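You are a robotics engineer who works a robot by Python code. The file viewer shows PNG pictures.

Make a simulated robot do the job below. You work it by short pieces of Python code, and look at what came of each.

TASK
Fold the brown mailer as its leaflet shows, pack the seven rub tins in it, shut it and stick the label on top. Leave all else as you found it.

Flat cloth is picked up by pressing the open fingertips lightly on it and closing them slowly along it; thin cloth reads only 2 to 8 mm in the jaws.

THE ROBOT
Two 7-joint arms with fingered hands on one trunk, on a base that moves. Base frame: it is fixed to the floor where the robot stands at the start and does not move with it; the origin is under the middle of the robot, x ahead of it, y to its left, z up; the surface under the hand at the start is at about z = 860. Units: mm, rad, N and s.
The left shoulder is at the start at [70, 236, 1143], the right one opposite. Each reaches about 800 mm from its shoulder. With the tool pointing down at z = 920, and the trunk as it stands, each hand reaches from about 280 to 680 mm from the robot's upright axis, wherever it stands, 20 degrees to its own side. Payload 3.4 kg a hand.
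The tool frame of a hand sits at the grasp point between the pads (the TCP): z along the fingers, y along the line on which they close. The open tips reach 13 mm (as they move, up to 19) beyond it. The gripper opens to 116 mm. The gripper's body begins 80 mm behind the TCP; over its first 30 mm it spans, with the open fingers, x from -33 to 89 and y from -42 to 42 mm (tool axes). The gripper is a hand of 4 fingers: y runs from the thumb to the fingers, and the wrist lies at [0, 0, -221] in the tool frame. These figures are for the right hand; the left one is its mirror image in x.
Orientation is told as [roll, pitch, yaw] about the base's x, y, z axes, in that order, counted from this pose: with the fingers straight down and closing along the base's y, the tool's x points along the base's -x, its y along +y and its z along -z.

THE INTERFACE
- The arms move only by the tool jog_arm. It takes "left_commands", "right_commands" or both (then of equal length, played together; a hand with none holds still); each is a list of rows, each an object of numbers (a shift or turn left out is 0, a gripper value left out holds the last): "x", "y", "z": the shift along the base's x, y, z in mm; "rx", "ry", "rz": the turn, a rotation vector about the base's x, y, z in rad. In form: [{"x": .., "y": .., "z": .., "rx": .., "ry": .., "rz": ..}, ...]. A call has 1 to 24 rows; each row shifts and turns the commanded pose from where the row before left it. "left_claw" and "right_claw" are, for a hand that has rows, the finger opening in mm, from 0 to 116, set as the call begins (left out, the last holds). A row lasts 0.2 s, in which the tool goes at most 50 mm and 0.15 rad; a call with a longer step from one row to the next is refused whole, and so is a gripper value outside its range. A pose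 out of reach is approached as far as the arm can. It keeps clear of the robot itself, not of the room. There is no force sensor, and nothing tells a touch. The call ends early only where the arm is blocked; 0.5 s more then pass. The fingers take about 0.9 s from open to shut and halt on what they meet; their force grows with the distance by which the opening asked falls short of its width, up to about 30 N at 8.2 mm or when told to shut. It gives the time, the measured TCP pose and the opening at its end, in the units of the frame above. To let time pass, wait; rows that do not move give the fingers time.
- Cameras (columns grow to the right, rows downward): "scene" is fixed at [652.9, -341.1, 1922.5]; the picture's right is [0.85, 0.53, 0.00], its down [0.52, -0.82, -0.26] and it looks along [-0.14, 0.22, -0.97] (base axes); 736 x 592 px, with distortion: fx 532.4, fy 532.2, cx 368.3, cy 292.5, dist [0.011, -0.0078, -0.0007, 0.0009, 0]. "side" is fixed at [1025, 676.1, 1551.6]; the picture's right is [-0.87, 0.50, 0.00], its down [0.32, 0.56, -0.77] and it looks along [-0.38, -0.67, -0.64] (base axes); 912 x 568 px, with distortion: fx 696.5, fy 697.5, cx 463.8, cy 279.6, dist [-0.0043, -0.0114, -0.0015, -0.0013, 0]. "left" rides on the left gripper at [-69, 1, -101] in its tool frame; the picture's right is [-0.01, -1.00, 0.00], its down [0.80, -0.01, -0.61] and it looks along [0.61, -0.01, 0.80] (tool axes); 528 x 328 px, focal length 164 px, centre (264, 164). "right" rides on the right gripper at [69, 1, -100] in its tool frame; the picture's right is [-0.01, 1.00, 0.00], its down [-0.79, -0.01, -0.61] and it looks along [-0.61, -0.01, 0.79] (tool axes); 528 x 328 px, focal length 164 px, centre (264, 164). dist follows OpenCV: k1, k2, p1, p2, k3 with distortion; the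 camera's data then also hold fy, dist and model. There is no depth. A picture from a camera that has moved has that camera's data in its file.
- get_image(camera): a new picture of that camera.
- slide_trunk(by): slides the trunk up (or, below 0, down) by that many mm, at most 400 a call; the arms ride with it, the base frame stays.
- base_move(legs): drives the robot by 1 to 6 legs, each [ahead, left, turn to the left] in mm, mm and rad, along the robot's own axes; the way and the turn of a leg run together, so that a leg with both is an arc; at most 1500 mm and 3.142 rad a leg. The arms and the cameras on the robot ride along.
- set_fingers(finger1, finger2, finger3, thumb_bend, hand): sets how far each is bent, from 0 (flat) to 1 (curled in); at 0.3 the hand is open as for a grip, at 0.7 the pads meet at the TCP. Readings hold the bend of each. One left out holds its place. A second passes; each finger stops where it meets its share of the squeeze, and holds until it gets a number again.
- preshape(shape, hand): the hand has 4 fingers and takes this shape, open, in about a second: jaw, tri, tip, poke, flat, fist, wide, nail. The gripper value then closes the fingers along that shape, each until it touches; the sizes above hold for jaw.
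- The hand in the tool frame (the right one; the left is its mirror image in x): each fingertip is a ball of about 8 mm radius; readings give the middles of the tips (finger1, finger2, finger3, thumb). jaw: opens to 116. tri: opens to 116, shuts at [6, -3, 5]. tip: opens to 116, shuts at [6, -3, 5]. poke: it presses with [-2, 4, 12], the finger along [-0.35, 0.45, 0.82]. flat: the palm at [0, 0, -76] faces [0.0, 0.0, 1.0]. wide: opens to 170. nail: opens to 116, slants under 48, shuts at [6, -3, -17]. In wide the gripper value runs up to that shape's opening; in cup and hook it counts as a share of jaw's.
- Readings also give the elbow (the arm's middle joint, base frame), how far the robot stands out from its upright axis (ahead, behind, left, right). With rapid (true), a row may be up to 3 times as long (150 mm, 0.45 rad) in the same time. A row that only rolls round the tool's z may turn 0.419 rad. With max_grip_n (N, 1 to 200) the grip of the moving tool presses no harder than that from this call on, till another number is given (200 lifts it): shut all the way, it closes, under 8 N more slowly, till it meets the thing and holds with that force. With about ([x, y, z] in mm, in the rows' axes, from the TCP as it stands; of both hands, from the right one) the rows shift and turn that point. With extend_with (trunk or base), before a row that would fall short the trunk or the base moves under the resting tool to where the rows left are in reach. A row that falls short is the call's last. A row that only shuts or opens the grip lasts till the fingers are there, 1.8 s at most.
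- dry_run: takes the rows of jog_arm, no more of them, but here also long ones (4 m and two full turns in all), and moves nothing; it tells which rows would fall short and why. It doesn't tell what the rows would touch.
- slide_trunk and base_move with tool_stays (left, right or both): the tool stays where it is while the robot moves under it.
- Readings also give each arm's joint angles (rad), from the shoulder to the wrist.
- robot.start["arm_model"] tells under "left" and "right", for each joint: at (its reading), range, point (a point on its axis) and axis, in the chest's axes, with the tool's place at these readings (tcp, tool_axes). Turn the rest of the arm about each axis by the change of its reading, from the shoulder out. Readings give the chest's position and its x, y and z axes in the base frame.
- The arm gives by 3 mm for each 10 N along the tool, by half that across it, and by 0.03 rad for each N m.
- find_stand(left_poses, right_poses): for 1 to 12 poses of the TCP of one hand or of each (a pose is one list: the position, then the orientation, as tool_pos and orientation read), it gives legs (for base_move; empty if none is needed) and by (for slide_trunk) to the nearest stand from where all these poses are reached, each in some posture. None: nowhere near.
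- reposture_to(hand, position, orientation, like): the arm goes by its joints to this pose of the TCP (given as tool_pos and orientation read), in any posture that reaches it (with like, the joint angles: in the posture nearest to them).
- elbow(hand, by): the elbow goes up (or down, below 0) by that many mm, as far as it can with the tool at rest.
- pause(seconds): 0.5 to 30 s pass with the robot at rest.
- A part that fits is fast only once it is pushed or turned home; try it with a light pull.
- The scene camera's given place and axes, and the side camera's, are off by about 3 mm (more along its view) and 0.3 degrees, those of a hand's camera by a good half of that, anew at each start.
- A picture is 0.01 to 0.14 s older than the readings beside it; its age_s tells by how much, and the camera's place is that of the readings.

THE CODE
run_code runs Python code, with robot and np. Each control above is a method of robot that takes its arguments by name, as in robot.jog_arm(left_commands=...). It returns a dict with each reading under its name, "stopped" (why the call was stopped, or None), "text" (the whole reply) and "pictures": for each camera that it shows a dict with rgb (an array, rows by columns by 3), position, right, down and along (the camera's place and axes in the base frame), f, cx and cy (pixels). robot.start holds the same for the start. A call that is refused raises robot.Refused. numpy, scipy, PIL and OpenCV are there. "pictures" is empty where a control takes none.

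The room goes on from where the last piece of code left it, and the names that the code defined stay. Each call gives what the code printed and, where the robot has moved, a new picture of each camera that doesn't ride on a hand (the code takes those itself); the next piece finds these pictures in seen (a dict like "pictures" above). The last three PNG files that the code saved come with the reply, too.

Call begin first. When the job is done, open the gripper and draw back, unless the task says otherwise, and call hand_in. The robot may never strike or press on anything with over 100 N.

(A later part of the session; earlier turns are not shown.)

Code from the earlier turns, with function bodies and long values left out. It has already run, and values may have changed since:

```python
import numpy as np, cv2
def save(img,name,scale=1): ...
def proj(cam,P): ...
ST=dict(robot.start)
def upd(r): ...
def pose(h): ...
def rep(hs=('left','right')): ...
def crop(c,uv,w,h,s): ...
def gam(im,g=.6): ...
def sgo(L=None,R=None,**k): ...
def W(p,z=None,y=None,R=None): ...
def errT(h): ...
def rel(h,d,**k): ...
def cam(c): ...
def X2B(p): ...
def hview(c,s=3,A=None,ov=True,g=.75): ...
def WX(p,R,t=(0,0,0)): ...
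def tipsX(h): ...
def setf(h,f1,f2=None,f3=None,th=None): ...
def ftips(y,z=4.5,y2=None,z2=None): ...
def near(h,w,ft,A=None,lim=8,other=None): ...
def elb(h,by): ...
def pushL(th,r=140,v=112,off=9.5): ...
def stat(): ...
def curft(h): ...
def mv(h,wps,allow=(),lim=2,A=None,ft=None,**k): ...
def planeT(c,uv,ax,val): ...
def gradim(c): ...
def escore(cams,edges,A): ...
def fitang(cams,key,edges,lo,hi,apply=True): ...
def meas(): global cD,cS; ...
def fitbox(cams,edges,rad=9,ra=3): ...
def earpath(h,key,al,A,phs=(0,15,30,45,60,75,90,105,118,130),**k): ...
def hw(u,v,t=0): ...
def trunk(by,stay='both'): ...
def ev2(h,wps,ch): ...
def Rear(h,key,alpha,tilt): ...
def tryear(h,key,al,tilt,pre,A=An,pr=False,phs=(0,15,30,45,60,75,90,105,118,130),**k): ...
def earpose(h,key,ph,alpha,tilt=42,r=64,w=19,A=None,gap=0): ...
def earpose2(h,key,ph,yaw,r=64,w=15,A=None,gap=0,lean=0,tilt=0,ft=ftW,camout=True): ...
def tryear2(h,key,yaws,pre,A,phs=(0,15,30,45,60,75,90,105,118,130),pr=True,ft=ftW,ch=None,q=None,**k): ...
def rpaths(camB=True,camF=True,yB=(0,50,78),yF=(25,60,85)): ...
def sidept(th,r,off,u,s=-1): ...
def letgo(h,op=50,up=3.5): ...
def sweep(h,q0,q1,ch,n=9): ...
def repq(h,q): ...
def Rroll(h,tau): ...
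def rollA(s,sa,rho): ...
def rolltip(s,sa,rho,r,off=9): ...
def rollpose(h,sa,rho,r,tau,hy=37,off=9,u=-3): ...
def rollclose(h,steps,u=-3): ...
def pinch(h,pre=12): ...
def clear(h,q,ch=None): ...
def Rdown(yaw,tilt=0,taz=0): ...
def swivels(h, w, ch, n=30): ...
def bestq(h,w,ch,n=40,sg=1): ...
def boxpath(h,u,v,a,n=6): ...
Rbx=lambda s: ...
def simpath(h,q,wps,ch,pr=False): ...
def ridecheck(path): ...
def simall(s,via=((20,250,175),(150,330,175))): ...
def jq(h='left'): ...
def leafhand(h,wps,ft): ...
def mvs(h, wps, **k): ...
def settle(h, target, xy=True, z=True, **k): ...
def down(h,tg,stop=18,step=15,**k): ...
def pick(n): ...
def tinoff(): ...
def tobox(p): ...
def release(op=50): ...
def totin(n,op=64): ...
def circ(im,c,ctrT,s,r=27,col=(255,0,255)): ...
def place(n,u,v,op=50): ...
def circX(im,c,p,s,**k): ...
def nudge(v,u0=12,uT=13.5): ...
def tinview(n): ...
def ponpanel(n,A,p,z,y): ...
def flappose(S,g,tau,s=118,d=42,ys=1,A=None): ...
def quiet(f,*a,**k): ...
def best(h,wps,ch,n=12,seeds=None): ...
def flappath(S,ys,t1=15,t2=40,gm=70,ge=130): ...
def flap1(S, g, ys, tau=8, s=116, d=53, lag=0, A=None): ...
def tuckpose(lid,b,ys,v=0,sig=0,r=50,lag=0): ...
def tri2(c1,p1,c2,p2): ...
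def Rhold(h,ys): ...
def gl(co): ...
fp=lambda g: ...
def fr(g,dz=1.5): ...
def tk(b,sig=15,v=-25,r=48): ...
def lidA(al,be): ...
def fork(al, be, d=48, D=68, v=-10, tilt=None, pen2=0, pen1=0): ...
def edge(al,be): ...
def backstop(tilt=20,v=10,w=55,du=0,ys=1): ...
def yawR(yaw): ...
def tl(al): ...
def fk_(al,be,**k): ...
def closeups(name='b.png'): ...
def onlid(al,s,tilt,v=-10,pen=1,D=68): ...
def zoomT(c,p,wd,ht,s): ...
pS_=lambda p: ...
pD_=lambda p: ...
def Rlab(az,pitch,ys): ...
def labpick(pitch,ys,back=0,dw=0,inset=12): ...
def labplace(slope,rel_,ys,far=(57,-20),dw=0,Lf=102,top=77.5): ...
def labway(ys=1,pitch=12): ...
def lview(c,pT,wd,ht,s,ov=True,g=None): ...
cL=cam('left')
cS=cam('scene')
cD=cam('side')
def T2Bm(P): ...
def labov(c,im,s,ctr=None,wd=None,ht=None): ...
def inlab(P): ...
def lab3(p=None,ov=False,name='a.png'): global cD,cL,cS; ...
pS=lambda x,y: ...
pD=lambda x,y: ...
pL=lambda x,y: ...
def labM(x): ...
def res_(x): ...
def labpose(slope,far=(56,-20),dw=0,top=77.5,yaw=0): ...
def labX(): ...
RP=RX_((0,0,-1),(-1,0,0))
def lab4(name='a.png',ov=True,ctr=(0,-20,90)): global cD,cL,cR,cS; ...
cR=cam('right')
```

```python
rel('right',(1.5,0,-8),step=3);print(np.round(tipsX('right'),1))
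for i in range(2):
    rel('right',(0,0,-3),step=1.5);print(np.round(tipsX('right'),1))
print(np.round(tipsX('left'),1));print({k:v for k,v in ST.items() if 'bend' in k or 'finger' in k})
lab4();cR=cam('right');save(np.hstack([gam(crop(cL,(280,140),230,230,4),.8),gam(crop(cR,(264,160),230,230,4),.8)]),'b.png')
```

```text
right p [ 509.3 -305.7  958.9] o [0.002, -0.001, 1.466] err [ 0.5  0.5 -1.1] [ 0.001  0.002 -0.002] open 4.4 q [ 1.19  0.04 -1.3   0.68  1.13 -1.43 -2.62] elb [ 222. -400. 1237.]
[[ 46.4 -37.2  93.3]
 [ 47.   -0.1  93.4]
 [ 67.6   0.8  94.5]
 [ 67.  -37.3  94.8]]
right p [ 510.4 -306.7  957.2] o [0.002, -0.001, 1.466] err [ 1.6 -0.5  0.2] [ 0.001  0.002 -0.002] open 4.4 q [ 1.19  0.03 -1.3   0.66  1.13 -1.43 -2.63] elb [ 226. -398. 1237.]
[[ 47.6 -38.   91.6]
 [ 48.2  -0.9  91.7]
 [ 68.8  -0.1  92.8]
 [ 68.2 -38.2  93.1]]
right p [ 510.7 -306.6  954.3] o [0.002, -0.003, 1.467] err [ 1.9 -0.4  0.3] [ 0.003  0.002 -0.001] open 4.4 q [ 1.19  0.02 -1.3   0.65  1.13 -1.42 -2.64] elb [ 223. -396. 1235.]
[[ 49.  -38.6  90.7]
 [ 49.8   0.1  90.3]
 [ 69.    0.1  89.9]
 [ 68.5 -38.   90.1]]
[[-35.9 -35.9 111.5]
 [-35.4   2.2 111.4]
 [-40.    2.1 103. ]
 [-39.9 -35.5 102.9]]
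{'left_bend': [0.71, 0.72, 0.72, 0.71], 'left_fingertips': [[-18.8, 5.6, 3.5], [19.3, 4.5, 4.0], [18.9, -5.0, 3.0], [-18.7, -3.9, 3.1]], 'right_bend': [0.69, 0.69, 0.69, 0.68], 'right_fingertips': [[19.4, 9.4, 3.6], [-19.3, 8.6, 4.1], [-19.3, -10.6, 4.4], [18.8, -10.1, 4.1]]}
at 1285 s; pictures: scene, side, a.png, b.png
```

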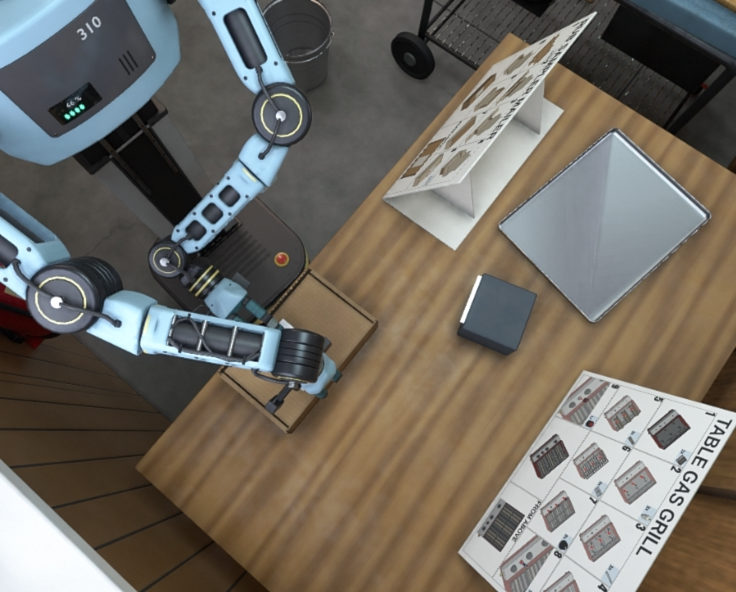

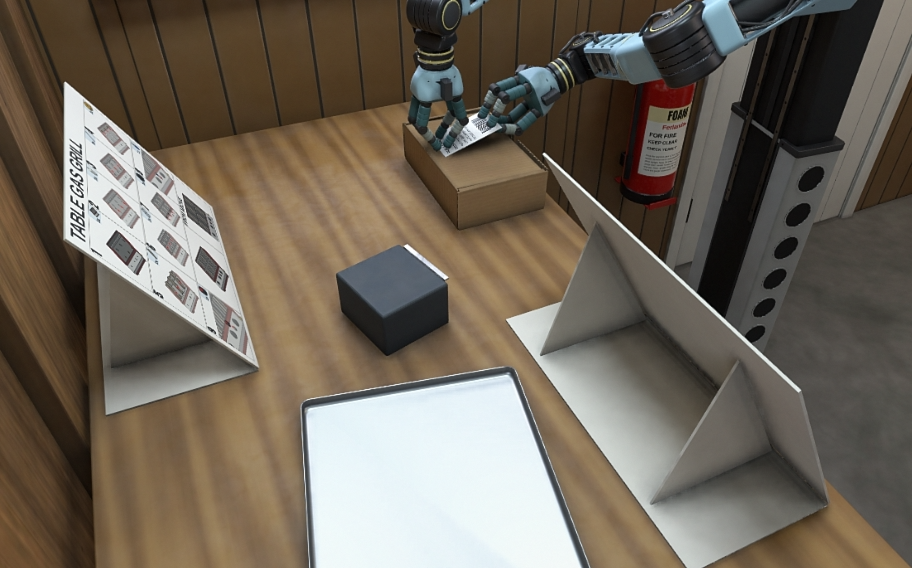

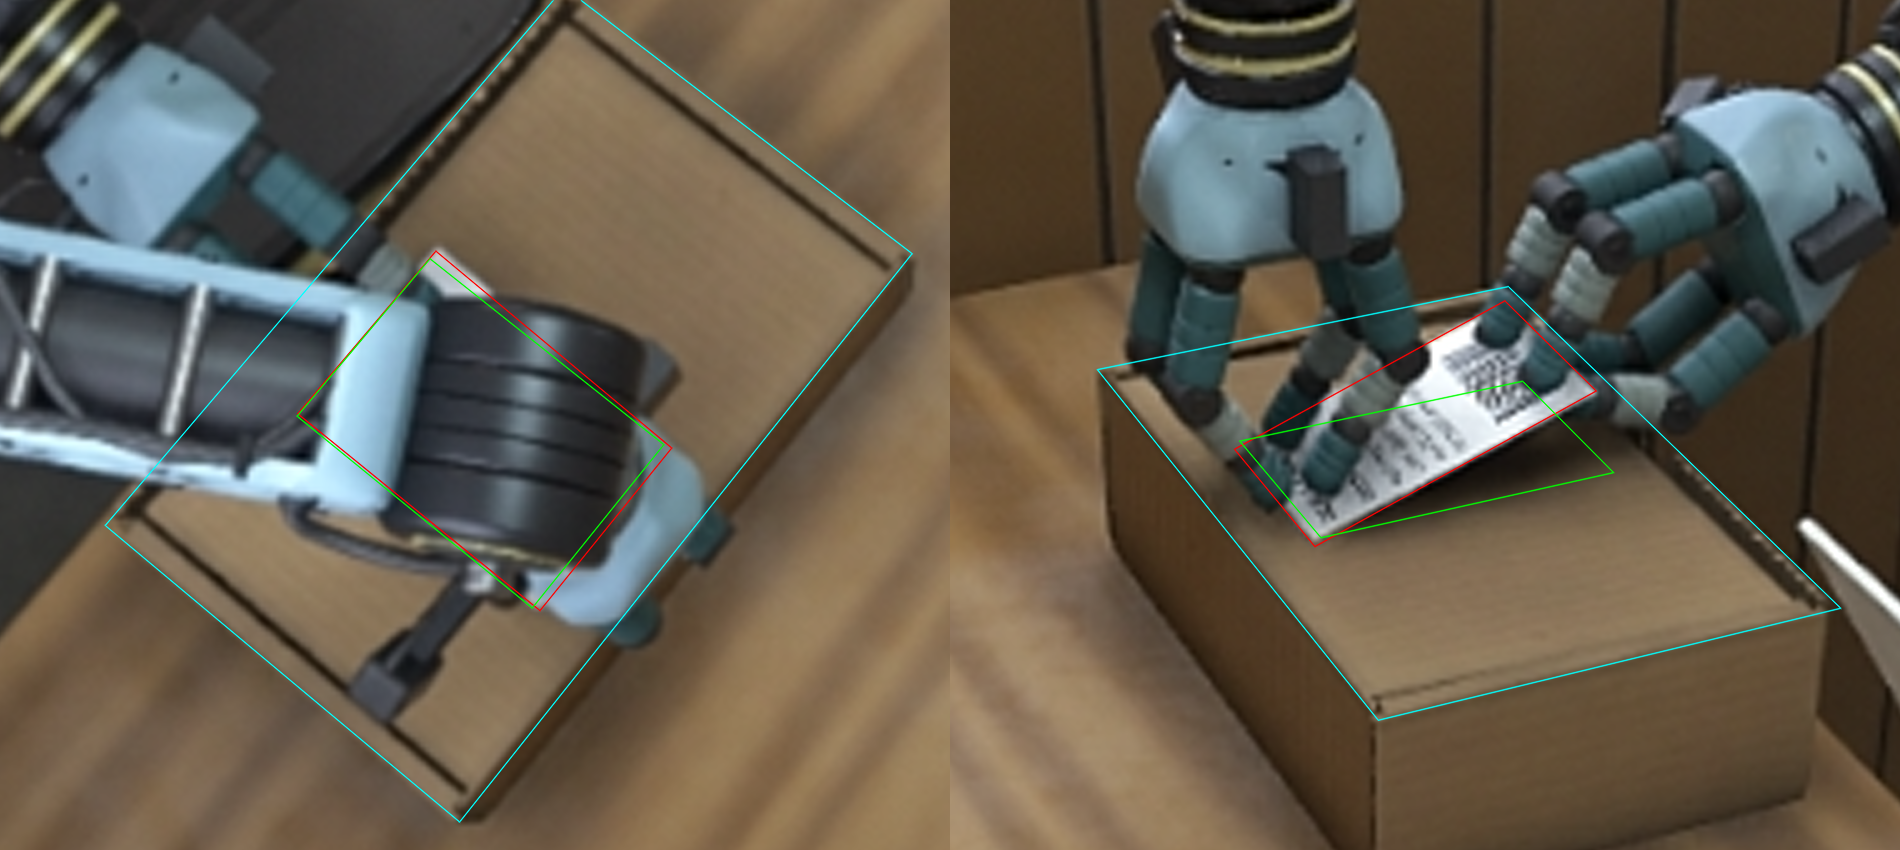

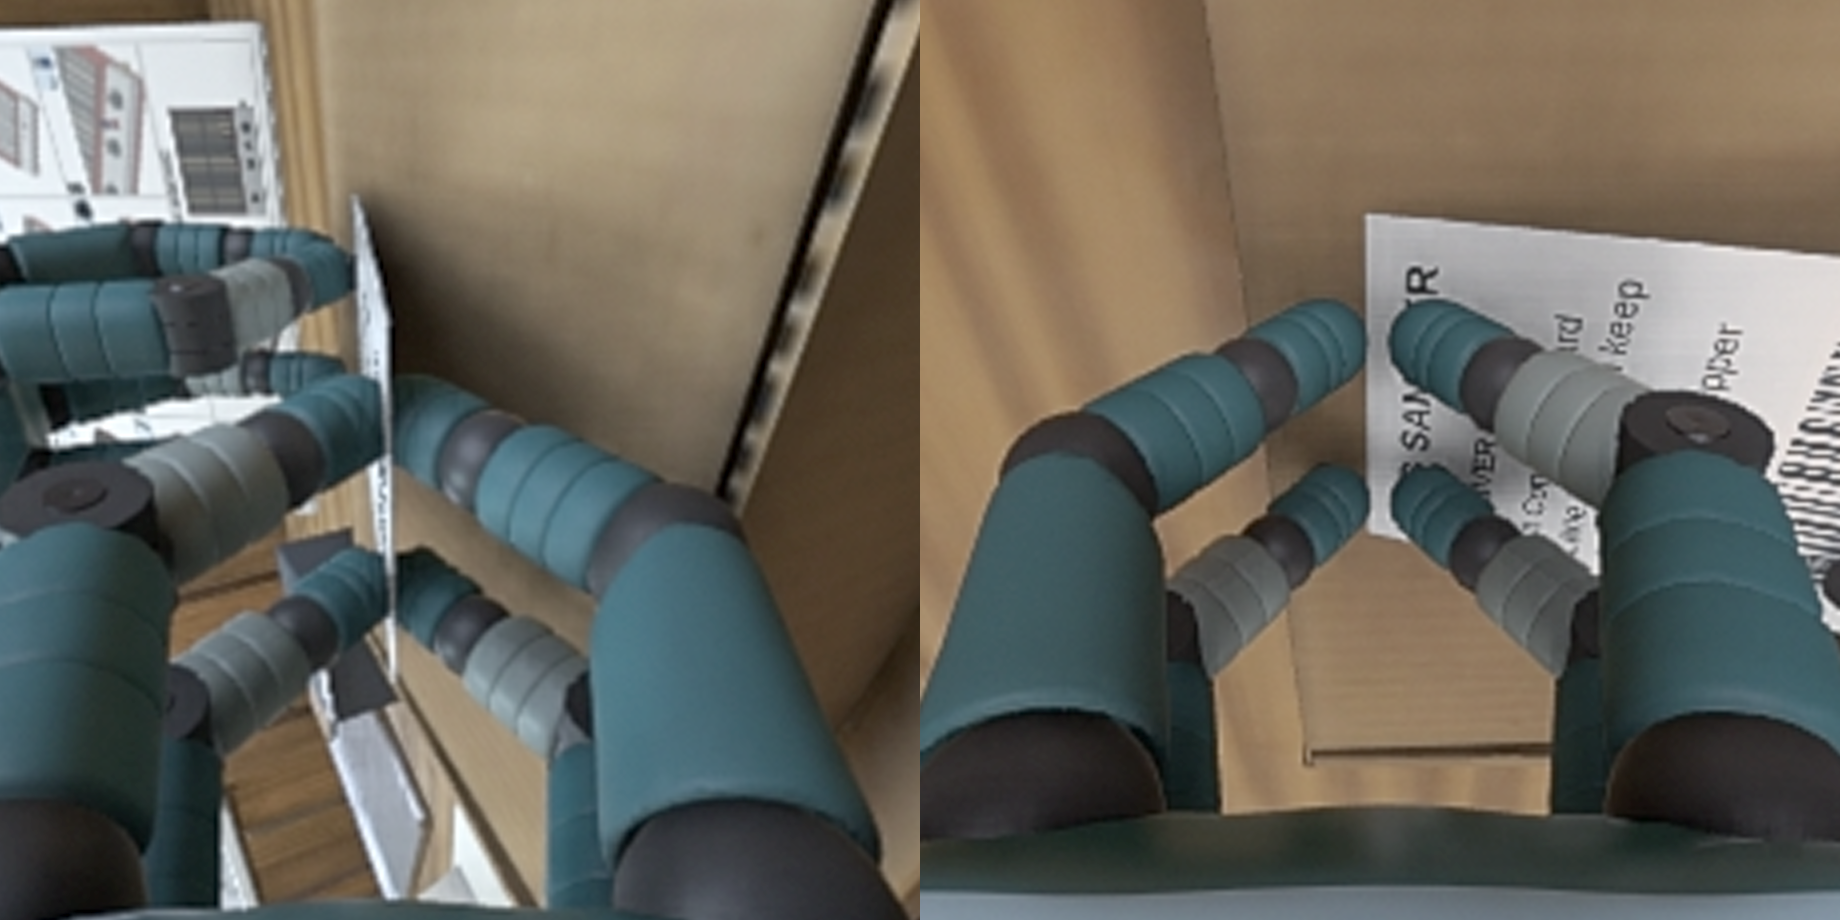

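```python
rel('right',(0,0,-1.5),step=1.5);print(np.round(tipsX('right'),1))
print(near('left',pose('left'),curft('left'),lim=12),near('left',pose('left'),ftips(25,y2=8.5),lim=12))
print(np.round(setf('left',.56,.56,.695,.695),1));print(np.round(tipsX('left'),1));print(np.round(tipsX('right'),1))
def lab5():
    global cR
    lab4();cR=cam('right');save(np.hstack([gam(crop(cL,(280,140),230,230,4),.8),gam(crop(cR,(300,160),260,230,4),.8)]),'b.png')
lab5()
```

```text
right p [ 508.9 -307.   954.6] o [0.002, -0.003, 1.467] err [ 0.1 -0.8  2.1] [ 0.003  0.002 -0.001] open 4.3 q [ 1.19  0.03 -1.3   0.66  1.13 -1.42 -2.64] elb [ 222. -398. 1236.]
[[ 49.  -38.8  90.5]
 [ 48.5  -0.7  91.4]
 [ 67.3  -0.5  90.2]
 [ 66.7 -38.6  90.4]]
['F-prox3 3', 'F-dist3 8', 'lid-dist3 7', 'lid-prox3 7', 'tuck-dist3 7', 'tuck-prox3 7'] ['F-prox2 1', 'F-dist2 5', 'lid-dist2 5', 'lid-prox2 7', 'tuck-dist2 5', 'tuck-prox2 7']
[[-19.3  26.9   4.7]
 [ 18.9  26.8   5.7]
 [ 18.8  -7.5   3.6]
 [-18.7  -5.5   4.2]]
[[-26.4 -37.  130.2]
 [-25.1   1.1 131. ]
 [-40.3   2.2 100.2]
 [-39.4 -35.3 100.6]]
[[ 49.1 -38.8  91.4]
 [ 48.6  -0.5  91. ]
 [ 69.9  -0.4  90.6]
 [ 69.2 -38.5  90.9]]
at 1287 s; pictures: scene, side, a.png, b.png
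```

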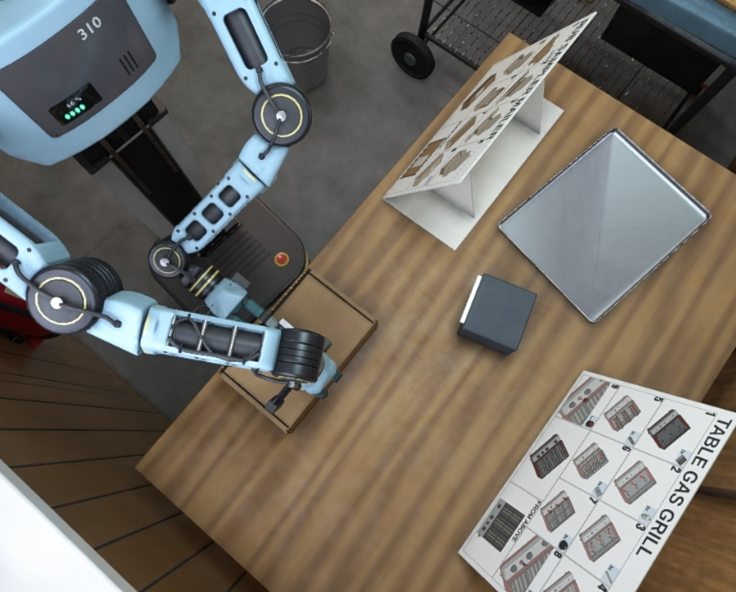

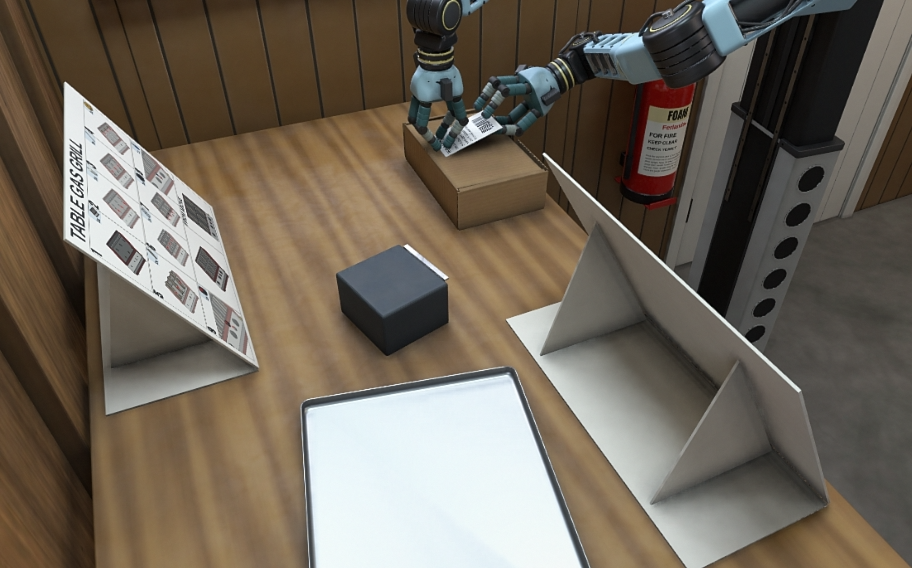

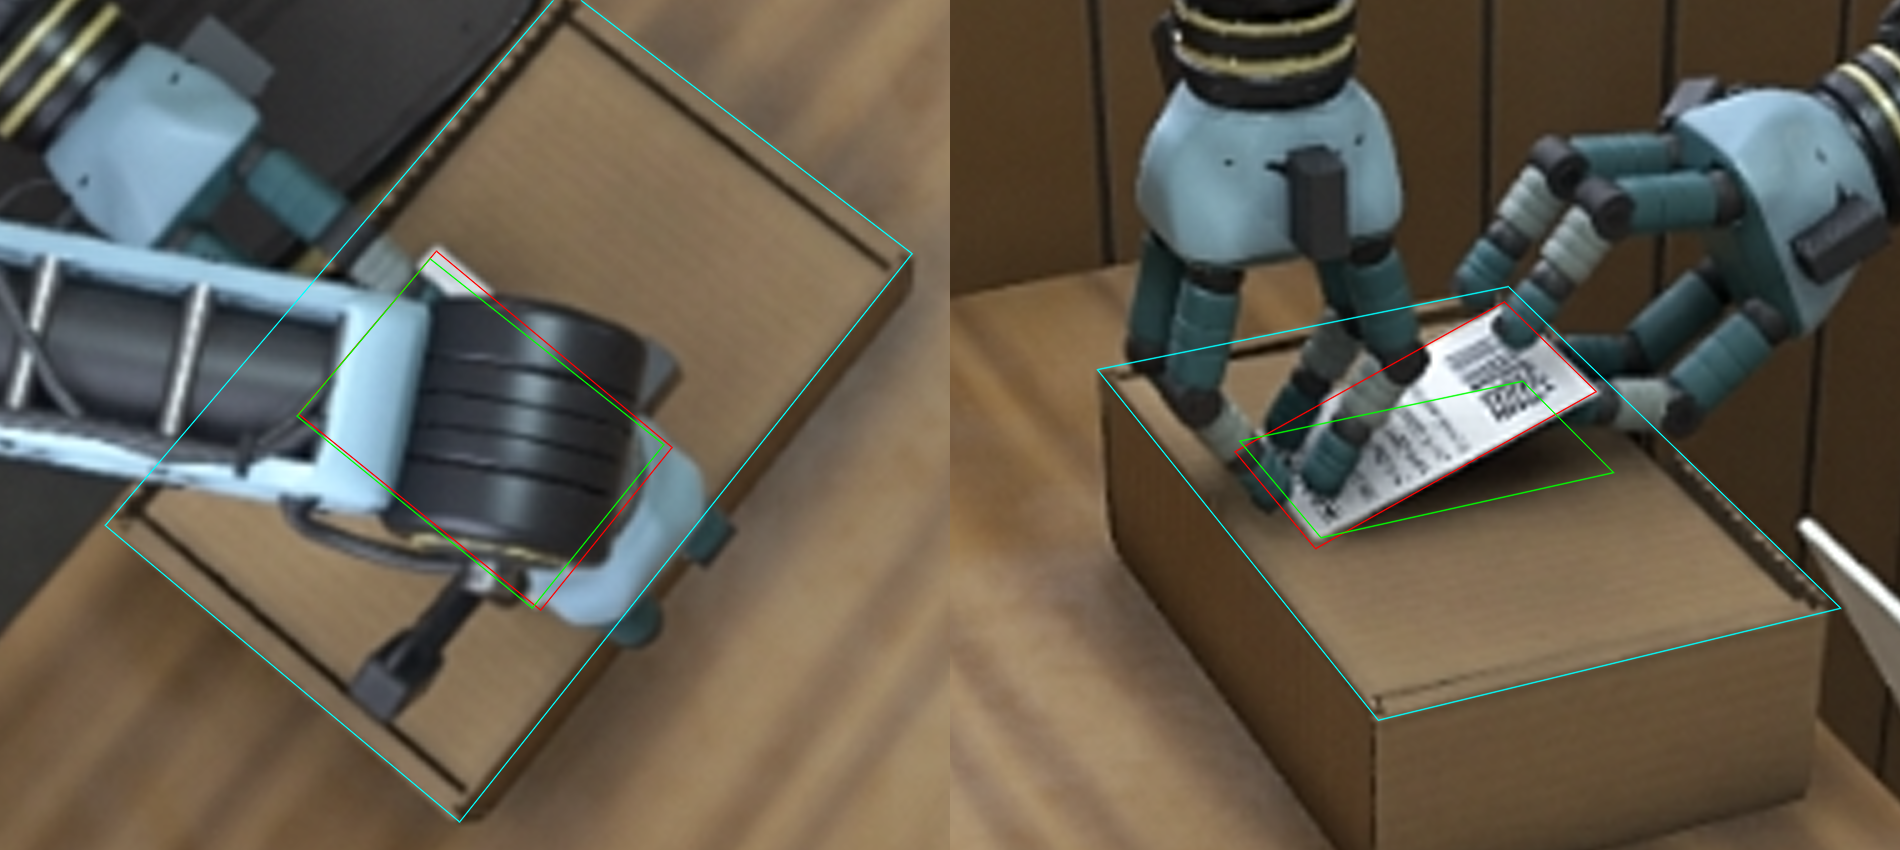

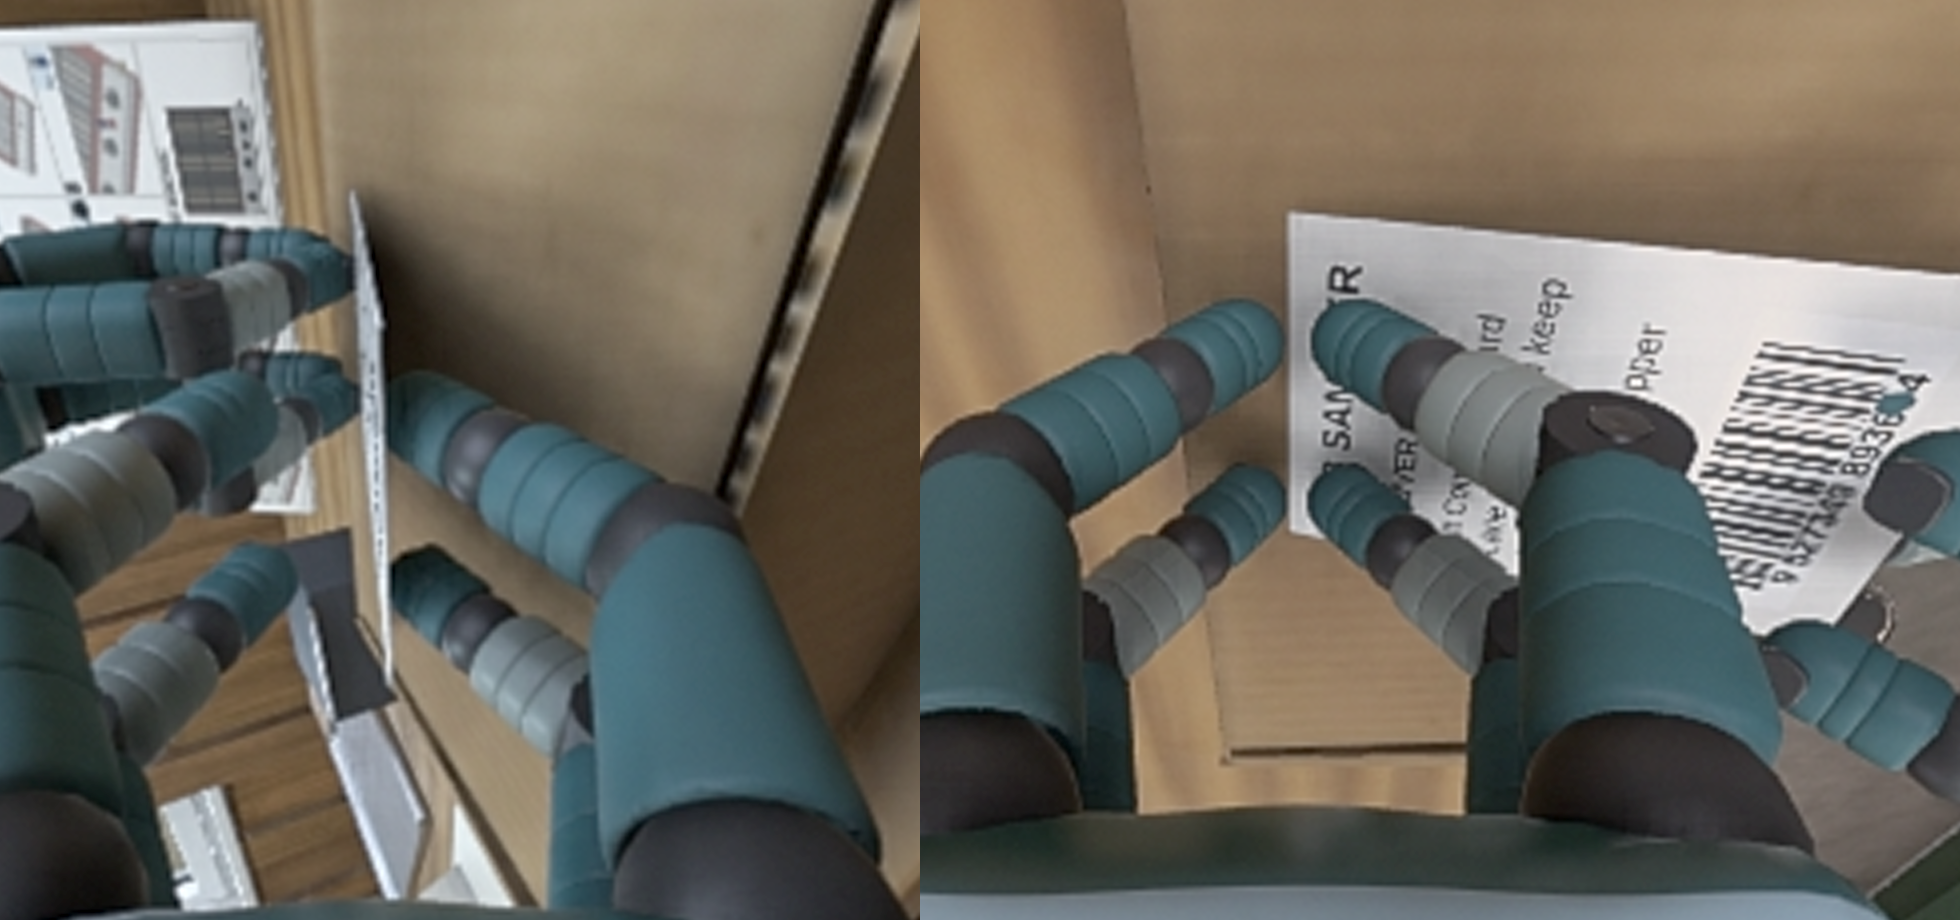

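```python
rel('left',(-10,0,.5),step=3,quiet=True)
rel('left',(-22,0,0),step=4)
upd(robot.pause(seconds=.6));print(np.round(tipsX('left'),1));print(np.round(tipsX('right'),1))
lab5()
```

```text
left p [ 379.8 -290.9  970.9] o [1.173, 0.034, -1.684] err [ 0.1 -1.9 -0.2] [ 0.003  0.003 -0.001] open 16.4 q [ 1.   -0.11 -1.98  1.45 -0.08 -1.72  1.98] elb [ 2.680e+02 -1.000e+00  1.173e+03]
[[-58.6 -37.2 134.9]
 [-57.6   0.7 135.7]
 [-73.2   2.2 102. ]
 [-71.7 -36.3 105.1]]
[[ 46.3 -38.9  87.5]
 [ 47.   -0.9  87.6]
 [ 67.9  -0.5  88.1]
 [ 67.3 -38.6  88.4]]
at 1291 s; pictures: scene, side, a.png, b.png
```

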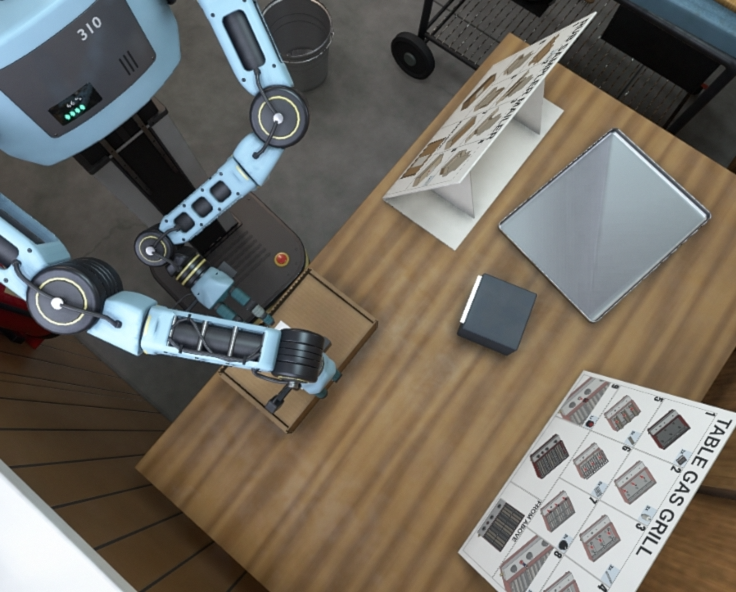

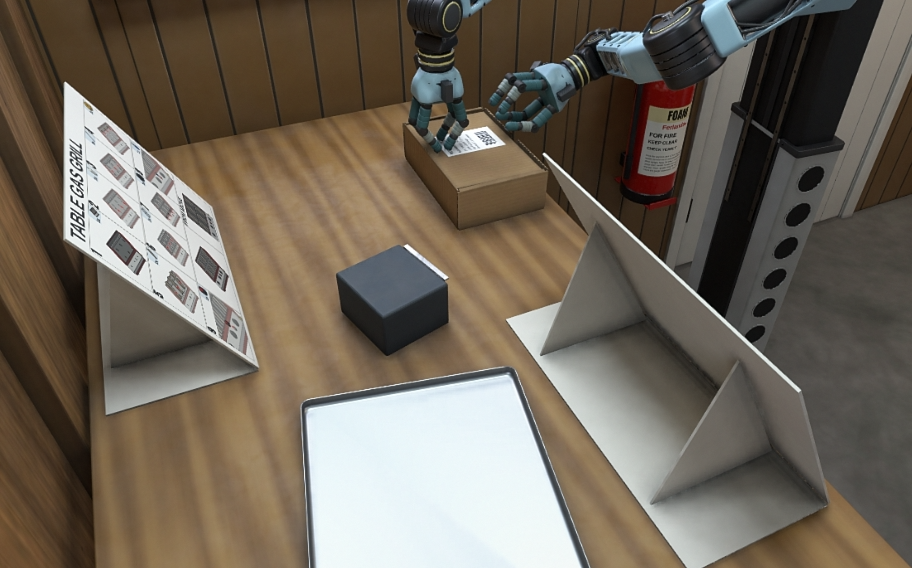

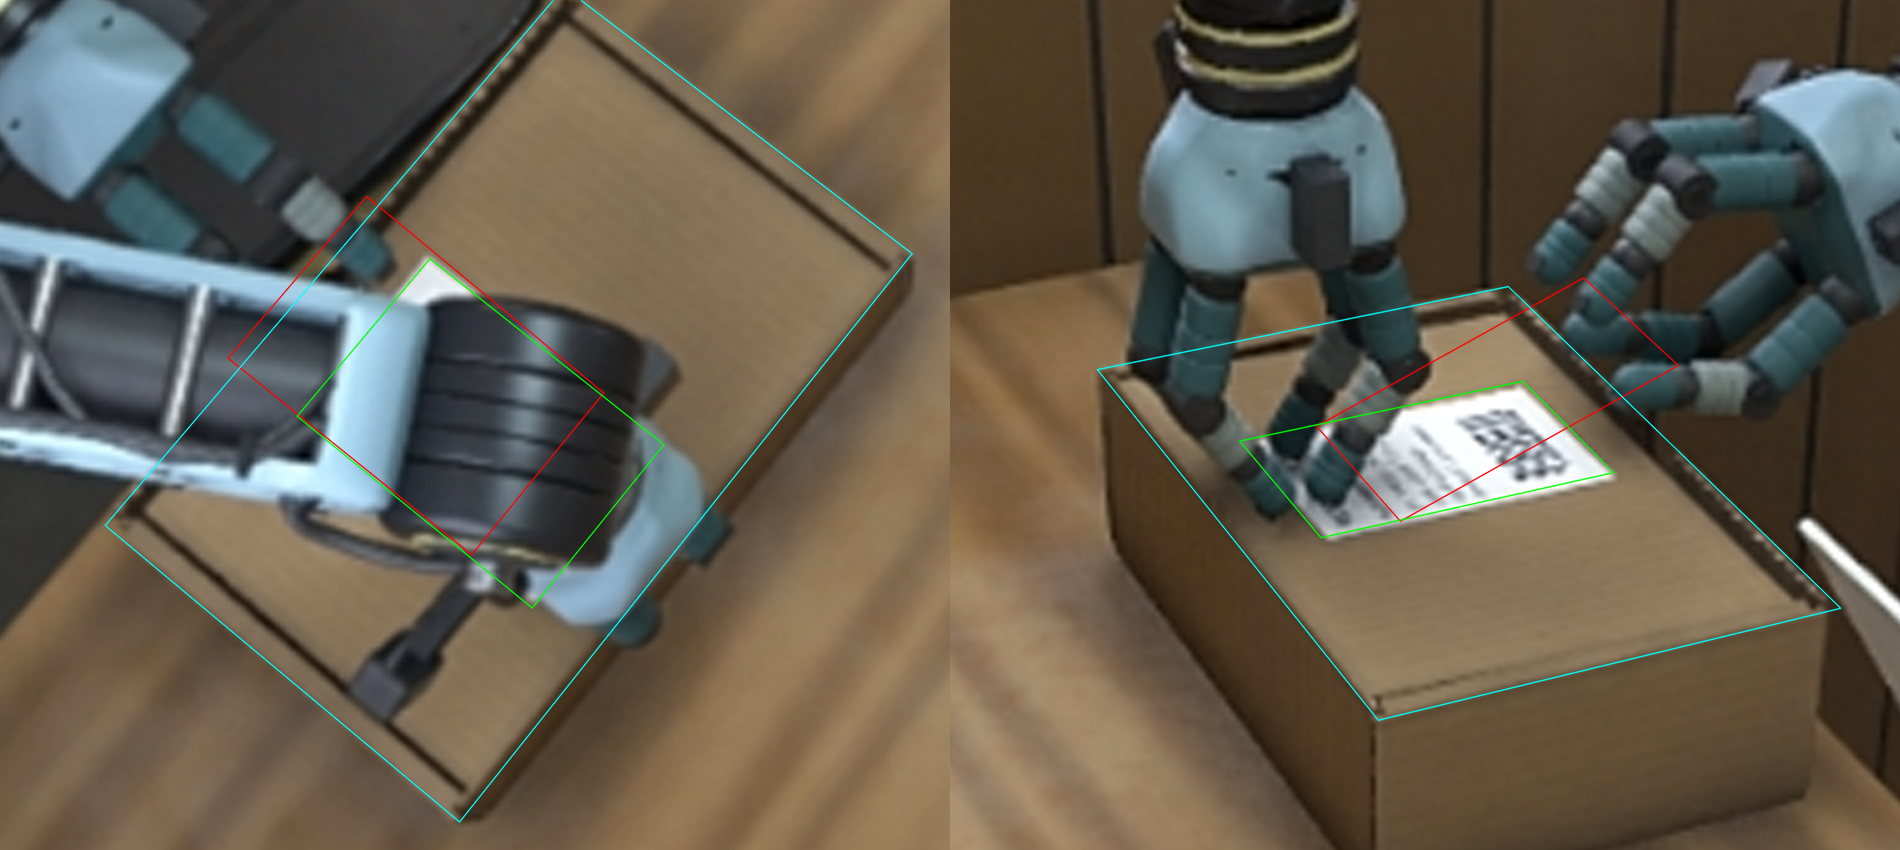

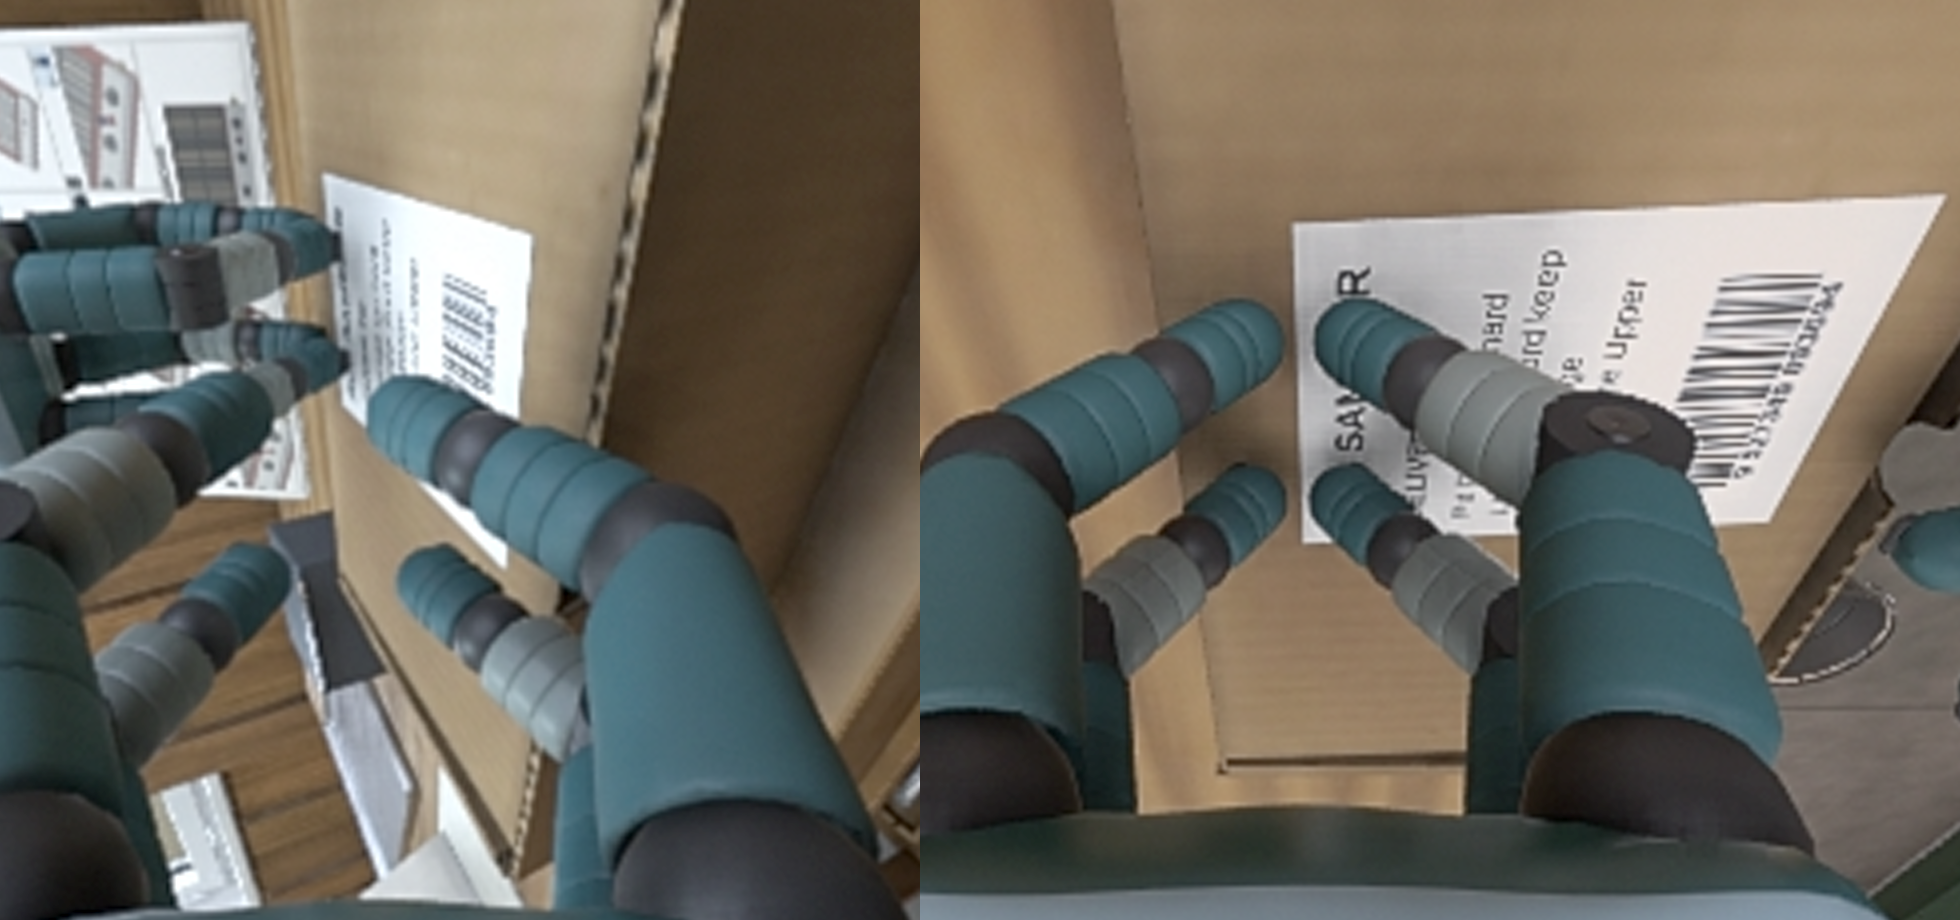

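```python
rel('left',(-15,0,50),step=12,quiet=True)
mvs('left',[W((-90,90,190),R=Rlab(3,28,1)),W((-40,190,190),R=Rlab(5,35,1))]);print(clear('left',jq('left')))
rel('right',(0,0,15),step=5,quiet=True)
sgo(R=WX((0,-20,104),RP),rc=14,step=12,quiet=True)
def presslab(u,v,fmax=3.0,wmin=80,hold=1.0):
    sgo(R=WX((u,v,103),RP),step=12,quiet=True);e0=errT('right')[2]
    sgo(R=WX((u,v,92),RP),step=4,quiet=True);w=92;log=[]
    while w>wmin:
        w-=2;sgo(R=WX((u,v,w),RP),step=2,quiet=True);e=errT('right')[2];t=tipsX('right')[:,2];log.append((w,round(e,1),round(t.mean(),1)))
        if e>=fmax:break
    upd(robot.pause(seconds=hold));print((u,v),round(e0,1),log)
presslab(0,-20,wmin=84)
lab5()
```

```text
('leaf', 147)
(0, -20) 0.6 [(90, np.float64(0.3), np.float64(85.3)), (88, np.float64(2.2), np.float64(85.4)), (86, np.float64(4.0), np.float64(85.3))]
at 1304 s; pictures: scene, side, a.png, b.png
```

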